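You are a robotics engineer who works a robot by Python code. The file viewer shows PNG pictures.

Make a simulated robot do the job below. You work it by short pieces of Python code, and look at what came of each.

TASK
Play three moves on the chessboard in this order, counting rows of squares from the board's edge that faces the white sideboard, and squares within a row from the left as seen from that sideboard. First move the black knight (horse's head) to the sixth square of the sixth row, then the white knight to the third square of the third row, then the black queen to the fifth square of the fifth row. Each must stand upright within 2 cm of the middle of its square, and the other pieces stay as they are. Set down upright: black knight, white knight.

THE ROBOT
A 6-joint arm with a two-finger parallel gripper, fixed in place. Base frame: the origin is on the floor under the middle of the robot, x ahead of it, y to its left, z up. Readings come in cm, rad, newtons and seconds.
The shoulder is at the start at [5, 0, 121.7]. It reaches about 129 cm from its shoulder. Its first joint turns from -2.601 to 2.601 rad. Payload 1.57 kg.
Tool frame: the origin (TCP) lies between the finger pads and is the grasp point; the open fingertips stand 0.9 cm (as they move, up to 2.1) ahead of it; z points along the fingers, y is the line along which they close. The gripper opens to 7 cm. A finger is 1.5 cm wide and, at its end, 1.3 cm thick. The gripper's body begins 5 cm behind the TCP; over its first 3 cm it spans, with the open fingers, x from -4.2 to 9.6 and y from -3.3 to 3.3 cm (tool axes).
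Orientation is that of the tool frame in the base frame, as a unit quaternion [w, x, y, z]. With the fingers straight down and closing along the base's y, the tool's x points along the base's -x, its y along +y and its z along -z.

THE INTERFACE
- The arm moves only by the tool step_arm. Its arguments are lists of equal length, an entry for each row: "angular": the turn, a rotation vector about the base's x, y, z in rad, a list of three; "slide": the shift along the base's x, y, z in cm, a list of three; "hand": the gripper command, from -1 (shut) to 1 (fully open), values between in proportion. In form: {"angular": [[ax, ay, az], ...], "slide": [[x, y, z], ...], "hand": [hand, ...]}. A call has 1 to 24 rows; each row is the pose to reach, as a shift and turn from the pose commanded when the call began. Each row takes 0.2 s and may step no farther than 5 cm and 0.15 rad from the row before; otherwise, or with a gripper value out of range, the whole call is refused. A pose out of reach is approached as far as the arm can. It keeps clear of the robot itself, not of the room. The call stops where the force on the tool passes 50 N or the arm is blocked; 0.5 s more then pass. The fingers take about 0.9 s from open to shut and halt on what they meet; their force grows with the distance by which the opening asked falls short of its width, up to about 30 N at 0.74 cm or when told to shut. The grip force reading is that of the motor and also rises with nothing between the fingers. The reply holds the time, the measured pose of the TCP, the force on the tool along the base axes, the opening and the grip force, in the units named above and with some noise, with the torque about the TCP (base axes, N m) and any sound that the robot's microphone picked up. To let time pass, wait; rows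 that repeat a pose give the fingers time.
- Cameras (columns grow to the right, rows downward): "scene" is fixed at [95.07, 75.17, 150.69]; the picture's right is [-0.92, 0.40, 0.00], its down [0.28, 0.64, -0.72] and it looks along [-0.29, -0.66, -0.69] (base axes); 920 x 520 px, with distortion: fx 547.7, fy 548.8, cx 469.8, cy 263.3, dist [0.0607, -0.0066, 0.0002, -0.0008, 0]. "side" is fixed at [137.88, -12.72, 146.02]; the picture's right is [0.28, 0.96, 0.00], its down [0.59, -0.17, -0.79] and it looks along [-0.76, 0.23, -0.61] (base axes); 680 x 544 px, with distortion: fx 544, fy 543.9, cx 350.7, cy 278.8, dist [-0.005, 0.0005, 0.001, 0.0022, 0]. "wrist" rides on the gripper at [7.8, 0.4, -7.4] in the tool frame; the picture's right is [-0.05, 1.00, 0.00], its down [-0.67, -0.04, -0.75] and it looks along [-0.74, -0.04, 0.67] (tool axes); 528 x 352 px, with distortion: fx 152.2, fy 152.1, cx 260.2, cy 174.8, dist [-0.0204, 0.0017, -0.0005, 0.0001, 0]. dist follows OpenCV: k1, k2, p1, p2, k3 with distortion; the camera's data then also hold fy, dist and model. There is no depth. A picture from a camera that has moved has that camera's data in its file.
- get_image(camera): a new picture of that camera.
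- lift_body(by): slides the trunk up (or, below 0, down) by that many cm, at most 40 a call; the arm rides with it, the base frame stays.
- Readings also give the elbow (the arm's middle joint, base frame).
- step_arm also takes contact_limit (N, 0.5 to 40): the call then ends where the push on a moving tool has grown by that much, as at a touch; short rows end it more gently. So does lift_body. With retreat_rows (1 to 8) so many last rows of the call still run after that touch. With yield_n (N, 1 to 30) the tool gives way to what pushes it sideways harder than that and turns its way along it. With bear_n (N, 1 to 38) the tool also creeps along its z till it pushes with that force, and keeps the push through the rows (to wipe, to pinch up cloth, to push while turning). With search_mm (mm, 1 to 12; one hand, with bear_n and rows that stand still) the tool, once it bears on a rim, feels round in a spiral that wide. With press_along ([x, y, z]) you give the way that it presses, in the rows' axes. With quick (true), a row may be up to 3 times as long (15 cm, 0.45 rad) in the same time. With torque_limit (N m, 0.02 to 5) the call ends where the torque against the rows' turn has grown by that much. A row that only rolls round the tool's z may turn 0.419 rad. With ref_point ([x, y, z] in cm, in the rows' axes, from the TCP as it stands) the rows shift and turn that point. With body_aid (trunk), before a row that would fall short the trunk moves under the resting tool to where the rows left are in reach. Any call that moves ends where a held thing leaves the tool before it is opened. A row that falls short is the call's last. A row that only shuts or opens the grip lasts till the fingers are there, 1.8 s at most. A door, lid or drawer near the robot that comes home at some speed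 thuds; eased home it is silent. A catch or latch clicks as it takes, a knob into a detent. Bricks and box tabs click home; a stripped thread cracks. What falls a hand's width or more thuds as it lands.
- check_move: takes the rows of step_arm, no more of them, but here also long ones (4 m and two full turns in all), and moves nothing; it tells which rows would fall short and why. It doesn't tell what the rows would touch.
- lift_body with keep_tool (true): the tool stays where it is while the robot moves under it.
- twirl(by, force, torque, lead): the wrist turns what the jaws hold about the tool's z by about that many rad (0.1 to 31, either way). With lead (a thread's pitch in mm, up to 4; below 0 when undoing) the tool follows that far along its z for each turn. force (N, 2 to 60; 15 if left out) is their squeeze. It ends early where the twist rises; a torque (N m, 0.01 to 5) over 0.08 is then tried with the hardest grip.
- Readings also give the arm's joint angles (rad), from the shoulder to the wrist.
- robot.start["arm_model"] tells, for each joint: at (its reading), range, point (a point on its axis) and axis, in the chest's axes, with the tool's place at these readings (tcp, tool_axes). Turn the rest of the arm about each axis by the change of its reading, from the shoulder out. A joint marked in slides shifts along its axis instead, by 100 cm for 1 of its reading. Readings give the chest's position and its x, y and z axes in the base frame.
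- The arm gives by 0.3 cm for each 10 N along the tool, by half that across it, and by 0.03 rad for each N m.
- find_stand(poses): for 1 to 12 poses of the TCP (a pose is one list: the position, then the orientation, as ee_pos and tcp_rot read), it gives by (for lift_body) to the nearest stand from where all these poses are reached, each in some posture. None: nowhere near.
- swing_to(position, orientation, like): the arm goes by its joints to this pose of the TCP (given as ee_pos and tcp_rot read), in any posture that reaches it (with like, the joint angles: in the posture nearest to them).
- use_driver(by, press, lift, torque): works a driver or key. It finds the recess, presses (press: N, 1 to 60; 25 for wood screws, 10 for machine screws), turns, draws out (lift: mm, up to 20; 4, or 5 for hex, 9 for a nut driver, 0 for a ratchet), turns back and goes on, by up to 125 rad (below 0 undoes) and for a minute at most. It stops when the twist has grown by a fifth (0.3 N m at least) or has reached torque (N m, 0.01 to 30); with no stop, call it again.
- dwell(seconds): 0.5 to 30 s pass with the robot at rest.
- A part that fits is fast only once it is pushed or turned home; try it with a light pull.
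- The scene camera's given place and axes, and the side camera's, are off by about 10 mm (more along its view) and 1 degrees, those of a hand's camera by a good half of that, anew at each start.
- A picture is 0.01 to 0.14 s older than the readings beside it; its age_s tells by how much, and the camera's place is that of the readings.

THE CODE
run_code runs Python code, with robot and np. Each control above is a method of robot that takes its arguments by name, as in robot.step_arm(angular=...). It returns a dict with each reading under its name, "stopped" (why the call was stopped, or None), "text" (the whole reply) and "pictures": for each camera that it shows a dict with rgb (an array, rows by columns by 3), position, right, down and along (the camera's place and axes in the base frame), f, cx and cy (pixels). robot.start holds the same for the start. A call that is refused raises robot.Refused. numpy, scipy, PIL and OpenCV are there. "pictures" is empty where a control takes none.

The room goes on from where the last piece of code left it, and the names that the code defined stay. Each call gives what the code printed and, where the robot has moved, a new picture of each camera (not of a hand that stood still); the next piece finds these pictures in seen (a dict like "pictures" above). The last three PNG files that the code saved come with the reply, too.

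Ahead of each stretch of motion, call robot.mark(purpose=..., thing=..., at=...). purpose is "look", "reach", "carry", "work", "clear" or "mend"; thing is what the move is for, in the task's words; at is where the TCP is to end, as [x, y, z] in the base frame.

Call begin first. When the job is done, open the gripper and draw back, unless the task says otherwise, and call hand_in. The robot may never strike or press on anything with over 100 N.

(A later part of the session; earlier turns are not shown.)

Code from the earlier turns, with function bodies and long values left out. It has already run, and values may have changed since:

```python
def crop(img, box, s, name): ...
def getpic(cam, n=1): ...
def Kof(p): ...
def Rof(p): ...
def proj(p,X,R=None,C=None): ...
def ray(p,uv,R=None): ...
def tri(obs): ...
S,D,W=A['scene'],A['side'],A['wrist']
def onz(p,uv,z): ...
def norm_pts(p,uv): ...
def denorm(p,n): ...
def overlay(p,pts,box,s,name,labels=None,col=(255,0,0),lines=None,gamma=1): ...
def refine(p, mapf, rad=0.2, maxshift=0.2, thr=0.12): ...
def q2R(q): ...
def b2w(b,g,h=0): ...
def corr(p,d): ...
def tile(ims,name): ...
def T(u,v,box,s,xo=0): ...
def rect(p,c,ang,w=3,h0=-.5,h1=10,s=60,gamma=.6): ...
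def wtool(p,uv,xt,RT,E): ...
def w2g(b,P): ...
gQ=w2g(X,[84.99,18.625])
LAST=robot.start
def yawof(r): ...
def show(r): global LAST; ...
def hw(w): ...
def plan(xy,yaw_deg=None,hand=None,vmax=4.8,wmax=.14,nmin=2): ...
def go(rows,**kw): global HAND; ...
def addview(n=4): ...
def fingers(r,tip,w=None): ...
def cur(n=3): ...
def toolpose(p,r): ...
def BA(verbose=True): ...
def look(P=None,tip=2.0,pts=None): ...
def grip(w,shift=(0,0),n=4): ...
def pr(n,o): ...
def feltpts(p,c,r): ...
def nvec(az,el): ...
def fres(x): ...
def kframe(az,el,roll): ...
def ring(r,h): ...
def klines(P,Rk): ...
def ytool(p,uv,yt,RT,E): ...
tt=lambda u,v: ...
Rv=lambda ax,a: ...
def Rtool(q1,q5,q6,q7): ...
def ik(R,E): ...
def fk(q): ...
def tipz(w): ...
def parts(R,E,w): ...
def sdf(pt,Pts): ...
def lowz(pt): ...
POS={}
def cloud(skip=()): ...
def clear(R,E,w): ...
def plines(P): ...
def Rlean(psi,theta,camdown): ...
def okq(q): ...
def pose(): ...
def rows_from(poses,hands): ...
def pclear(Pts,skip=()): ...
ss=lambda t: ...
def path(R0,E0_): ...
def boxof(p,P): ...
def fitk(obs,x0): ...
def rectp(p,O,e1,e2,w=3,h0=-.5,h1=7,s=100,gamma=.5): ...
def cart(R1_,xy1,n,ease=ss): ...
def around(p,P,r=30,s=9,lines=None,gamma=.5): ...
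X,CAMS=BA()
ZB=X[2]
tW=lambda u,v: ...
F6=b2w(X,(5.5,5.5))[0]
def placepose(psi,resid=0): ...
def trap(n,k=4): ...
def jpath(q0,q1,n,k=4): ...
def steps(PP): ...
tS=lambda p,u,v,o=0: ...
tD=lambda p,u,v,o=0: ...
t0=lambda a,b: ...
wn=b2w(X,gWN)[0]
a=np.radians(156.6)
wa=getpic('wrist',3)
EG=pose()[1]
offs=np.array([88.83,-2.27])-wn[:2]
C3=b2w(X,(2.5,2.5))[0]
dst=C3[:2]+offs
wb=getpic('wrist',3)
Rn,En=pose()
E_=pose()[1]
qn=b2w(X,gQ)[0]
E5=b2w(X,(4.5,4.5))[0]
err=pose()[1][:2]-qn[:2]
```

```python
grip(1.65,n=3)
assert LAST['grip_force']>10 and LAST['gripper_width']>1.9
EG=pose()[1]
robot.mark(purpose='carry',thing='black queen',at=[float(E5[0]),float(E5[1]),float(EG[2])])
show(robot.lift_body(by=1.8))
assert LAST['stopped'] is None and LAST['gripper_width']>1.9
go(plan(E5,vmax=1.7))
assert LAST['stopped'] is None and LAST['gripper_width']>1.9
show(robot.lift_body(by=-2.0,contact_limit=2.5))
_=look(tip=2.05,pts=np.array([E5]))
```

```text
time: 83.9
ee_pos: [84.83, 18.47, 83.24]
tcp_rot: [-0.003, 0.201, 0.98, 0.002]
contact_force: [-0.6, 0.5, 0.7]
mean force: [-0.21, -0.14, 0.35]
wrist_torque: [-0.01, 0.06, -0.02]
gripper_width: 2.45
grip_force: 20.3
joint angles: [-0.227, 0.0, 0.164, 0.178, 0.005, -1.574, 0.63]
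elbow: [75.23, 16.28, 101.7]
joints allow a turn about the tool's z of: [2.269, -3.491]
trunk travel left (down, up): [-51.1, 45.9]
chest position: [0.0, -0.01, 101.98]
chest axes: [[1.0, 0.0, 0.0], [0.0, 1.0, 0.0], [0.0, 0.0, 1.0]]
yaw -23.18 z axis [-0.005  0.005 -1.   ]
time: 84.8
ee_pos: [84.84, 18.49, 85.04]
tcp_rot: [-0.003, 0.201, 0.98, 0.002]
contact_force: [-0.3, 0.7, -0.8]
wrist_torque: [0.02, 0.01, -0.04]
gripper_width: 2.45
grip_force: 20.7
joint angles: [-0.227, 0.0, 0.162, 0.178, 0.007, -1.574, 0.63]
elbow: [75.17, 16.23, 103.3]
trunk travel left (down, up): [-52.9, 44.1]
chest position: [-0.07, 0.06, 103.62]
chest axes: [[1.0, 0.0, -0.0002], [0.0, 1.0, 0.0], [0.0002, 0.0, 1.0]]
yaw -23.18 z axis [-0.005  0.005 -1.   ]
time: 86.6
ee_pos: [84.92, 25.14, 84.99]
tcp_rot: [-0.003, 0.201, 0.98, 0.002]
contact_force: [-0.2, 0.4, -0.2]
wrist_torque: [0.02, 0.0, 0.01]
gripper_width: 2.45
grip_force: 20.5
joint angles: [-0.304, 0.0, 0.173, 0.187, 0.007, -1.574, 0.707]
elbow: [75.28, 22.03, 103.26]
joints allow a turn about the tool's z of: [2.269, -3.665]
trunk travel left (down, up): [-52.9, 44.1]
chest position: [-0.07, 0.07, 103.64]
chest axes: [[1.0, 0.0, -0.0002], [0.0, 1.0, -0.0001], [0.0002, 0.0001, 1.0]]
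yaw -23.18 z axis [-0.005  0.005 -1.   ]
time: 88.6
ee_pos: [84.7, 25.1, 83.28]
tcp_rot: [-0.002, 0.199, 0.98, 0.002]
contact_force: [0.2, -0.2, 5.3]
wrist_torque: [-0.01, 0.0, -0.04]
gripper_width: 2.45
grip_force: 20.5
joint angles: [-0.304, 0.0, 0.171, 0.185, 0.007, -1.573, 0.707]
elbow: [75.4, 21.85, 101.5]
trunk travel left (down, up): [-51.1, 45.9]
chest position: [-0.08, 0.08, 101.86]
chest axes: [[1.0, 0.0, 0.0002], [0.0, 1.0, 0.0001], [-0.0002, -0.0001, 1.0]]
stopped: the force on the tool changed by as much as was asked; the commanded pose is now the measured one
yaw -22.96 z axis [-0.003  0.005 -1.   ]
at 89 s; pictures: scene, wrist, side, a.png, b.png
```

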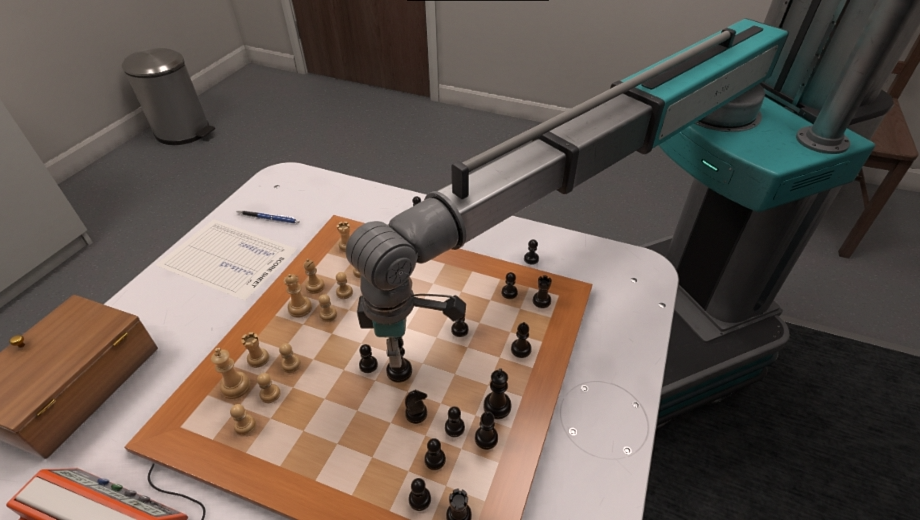

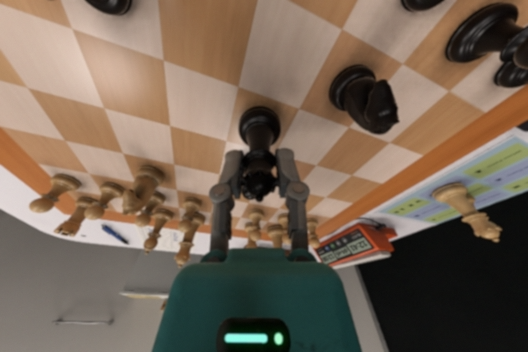

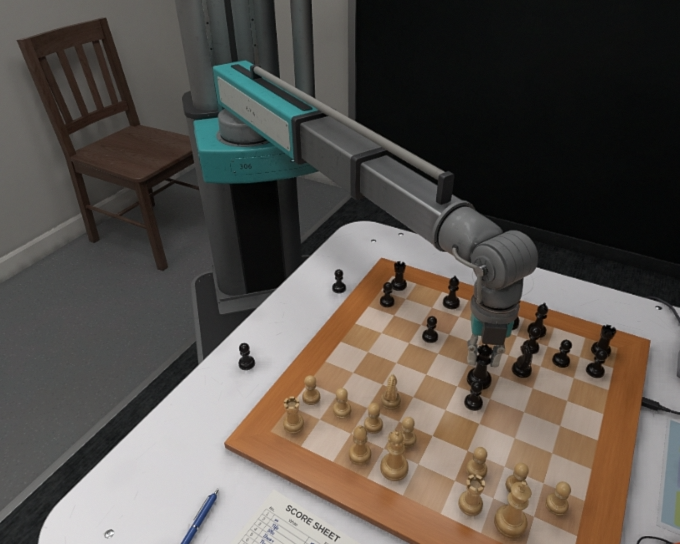

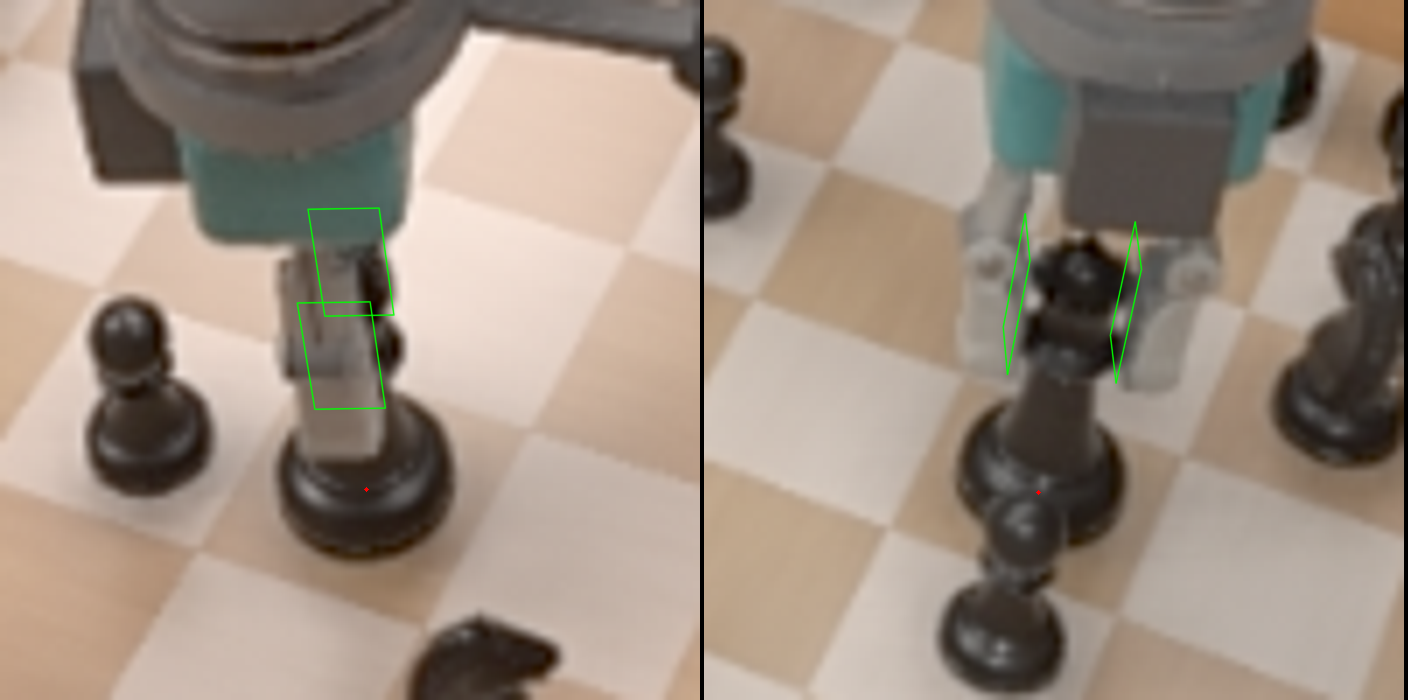

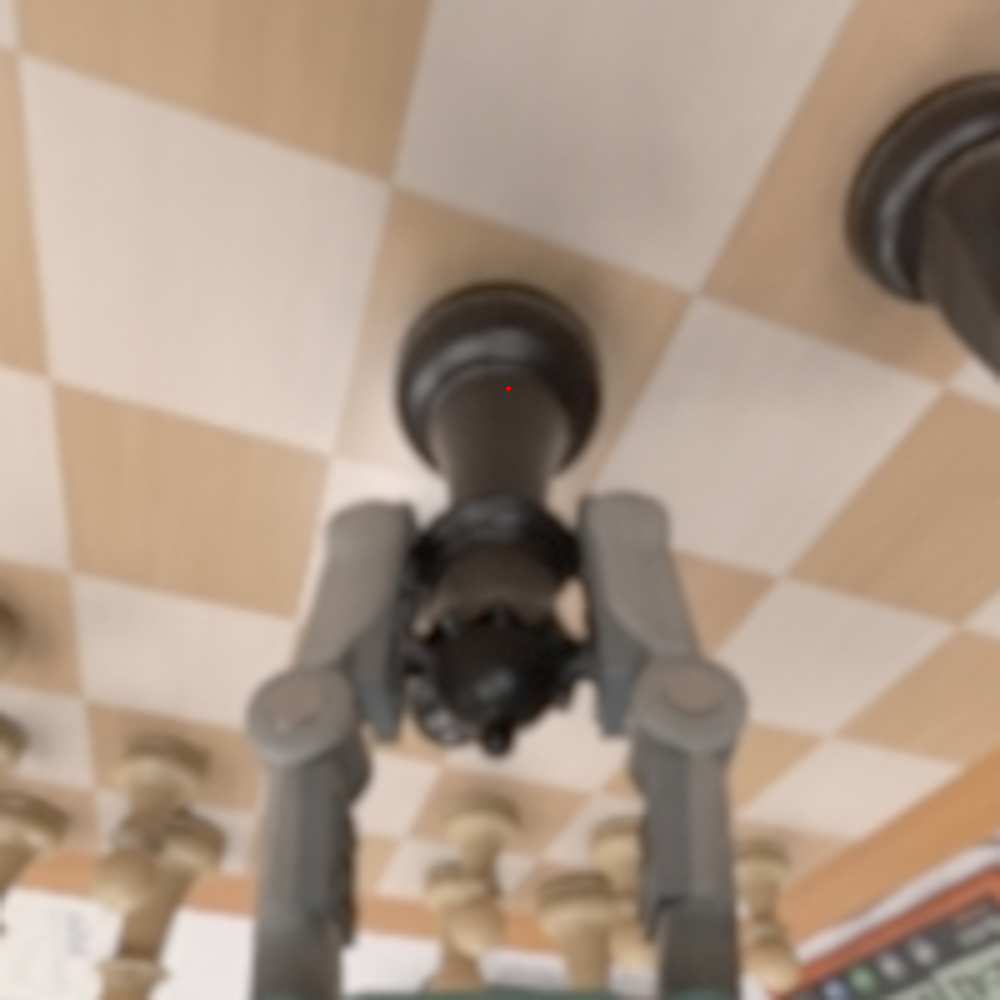

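```python
E_=pose()[1]
robot.mark(purpose='clear',thing='black queen',at=(E_+[0,0,24]).tolist())
grip(6.0,n=4); assert LAST['gripper_width']>5
show(robot.lift_body(by=24))
sF,dF,wF=cur(6)
L=[ring(2,0)+P for P in (F6,C3,E5)]
overlay(sF,[],(190,200,580,520),3,'a.png',lines=[proj(sF,l) for l in L]); overlay(dF,[],(230,240,650,544),3,'b.png',lines=[proj(dF,l) for l in L])
tile([np.clip(np.abs(a['rgb']*np.median(b['rgb']/(a['rgb']+1e-3))-b['rgb'])*3,0,255).astype(np.uint8) for a,b in ((sF,S),(dF,D))],'c.png')
```

```text
time: 90.7
ee_pos: [84.73, 25.1, 83.25]
tcp_rot: [-0.003, 0.2, 0.98, 0.002]
contact_force: [0.1, 0.0, 0.2]
mean force: [-0.02, 0.01, 0.65]
wrist_torque: [0.0, -0.02, 0.04]
gripper_width: 5.99
grip_force: 0.0
joint angles: [-0.304, 0.0, 0.171, 0.185, 0.007, -1.574, 0.707]
elbow: [75.4, 21.85, 101.5]
joints allow a turn about the tool's z of: [2.269, -3.665]
trunk travel left (down, up): [-51.1, 45.9]
chest position: [-0.05, 0.09, 101.86]
chest axes: [[1.0, 0.0, -0.0001], [0.0, 1.0, 0.0], [0.0001, 0.0, 1.0]]
yaw -23.07 z axis [-0.005  0.005 -1.   ]
time: 93.9
ee_pos: [84.91, 25.08, 107.13]
tcp_rot: [-0.003, 0.2, 0.98, 0.002]
contact_force: [-0.6, 0.7, -0.3]
wrist_torque: [-0.01, 0.02, 0.01]
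gripper_width: 5.99
grip_force: 0.1
joint angles: [-0.304, 0.0, 0.171, 0.187, 0.007, -1.574, 0.707]
elbow: [75.06, 22.24, 125.5]
trunk travel left (down, up): [-75.1, 21.9]
chest position: [-0.01, -0.04, 125.82]
chest axes: [[1.0, 0.0, -0.0002], [0.0, 1.0, -0.0001], [0.0002, 0.0001, 1.0]]
yaw -23.07 z axis [-0.005  0.005 -1.   ]
at 94 s; pictures: scene, wrist, side, a.png, b.png, c.png
```

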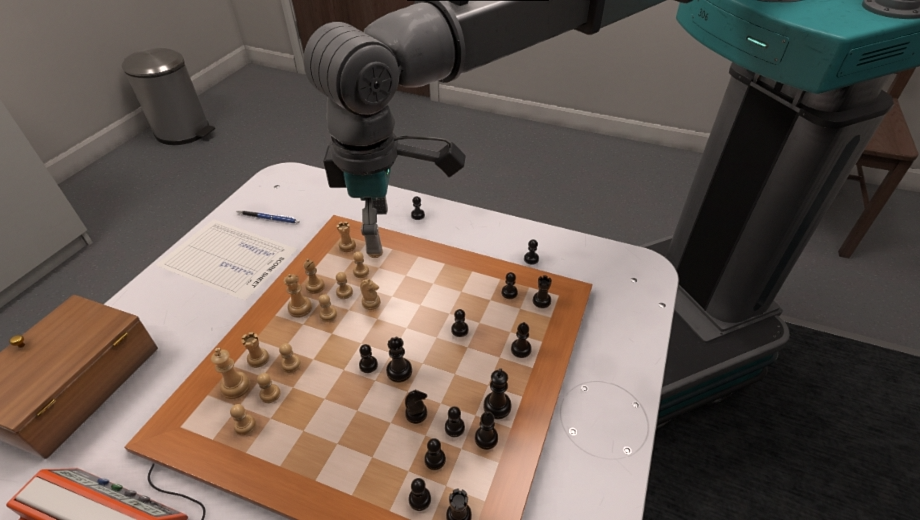

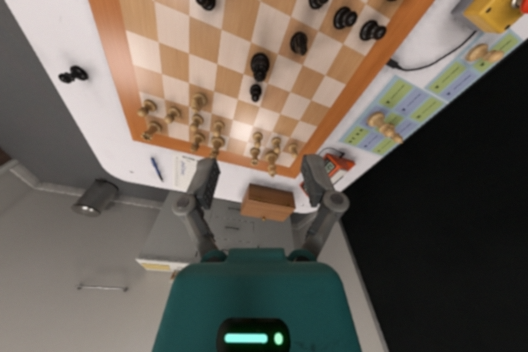

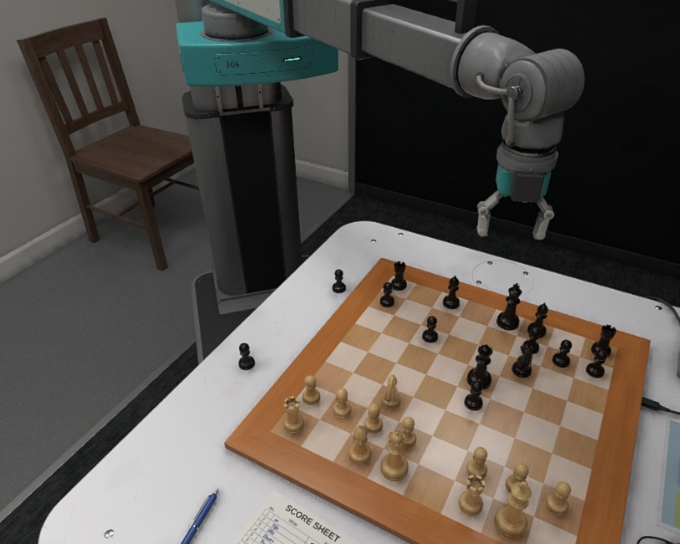

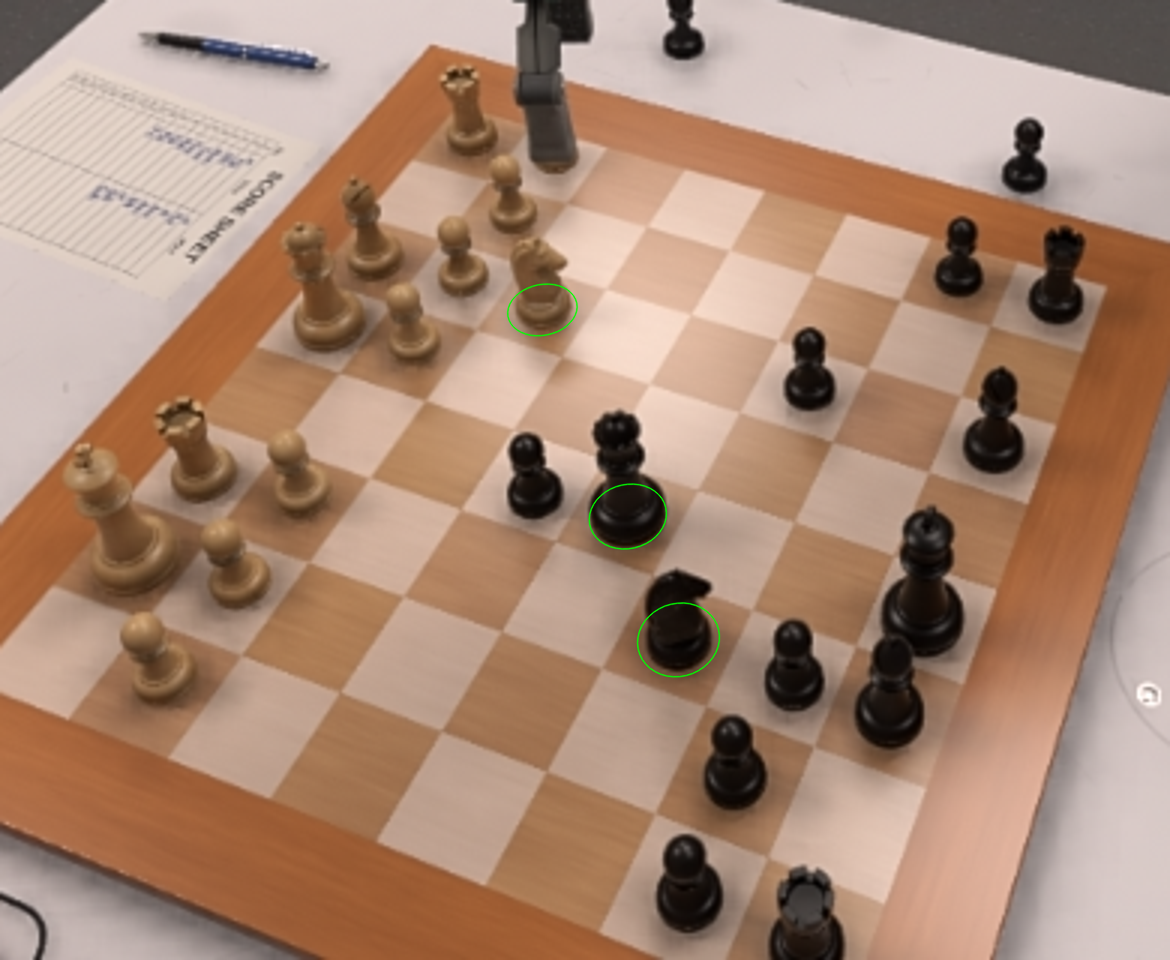

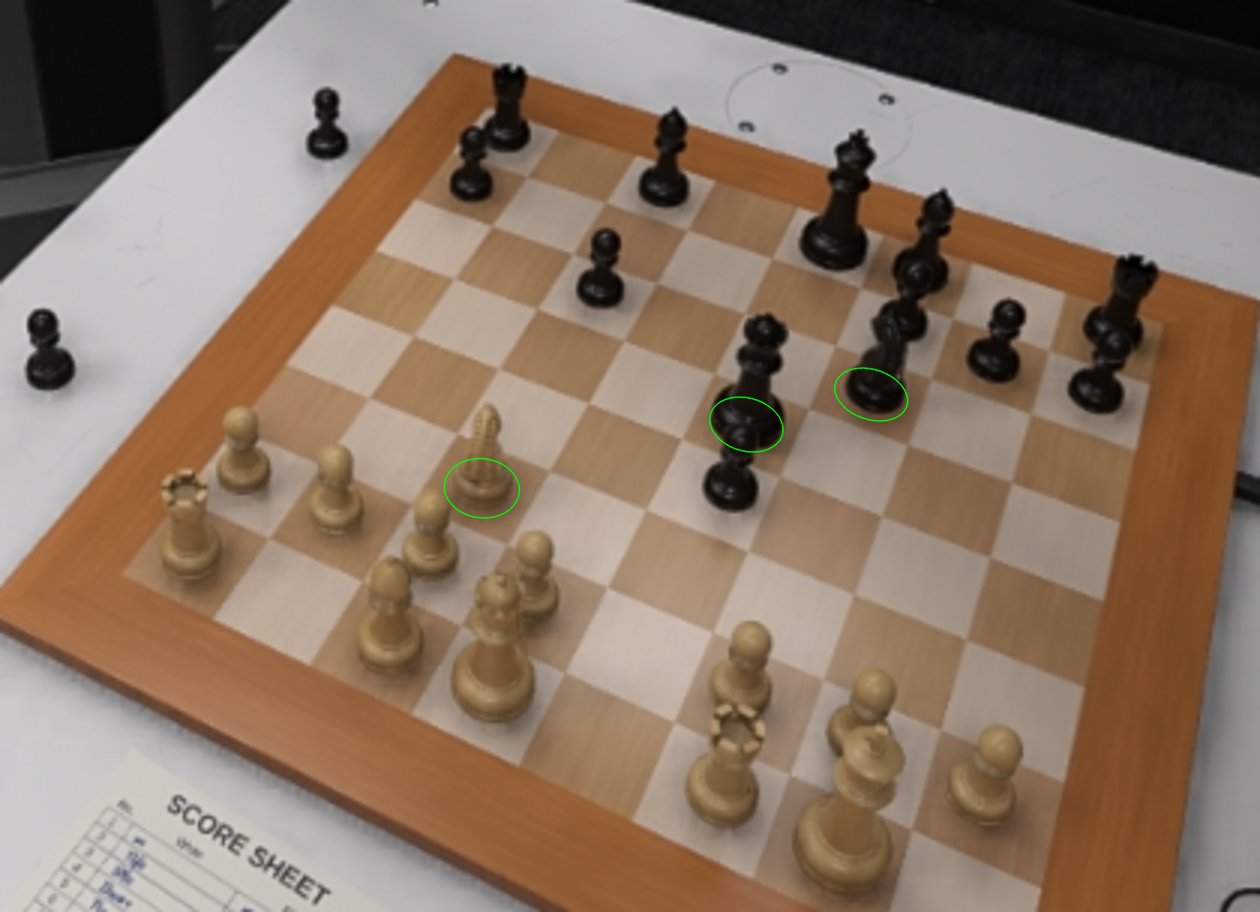

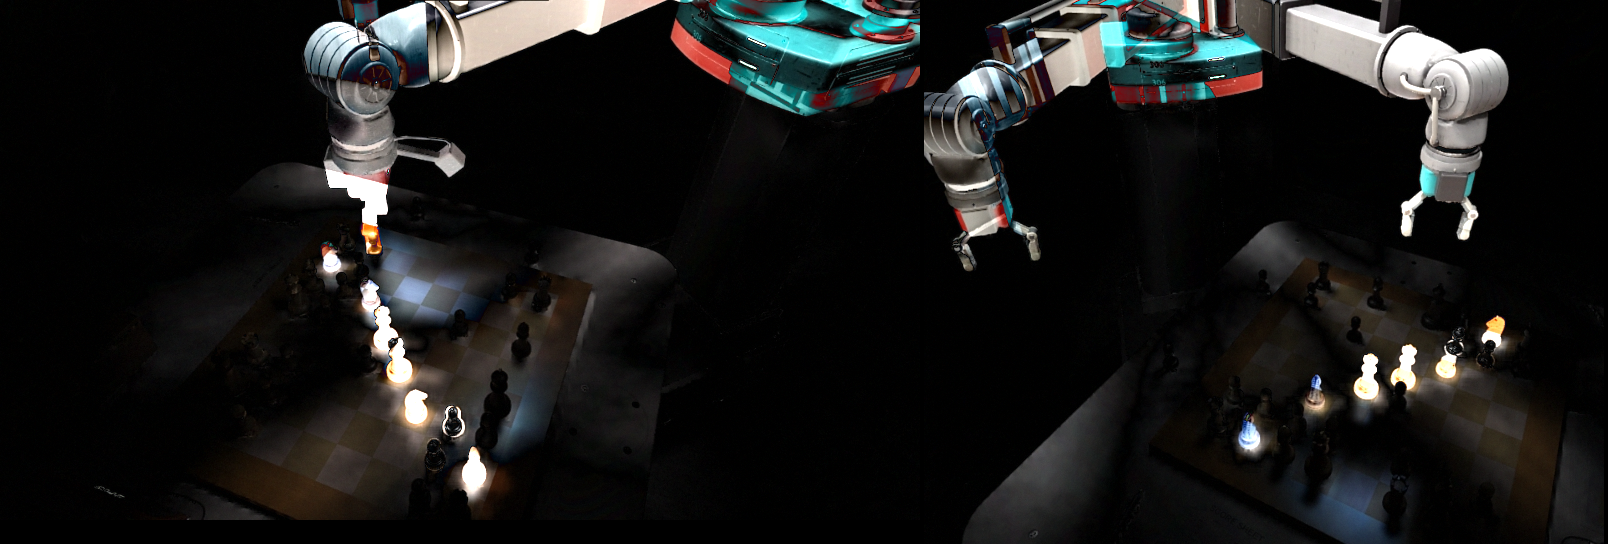

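Request:
hand_in()

```text
Handed in.
```

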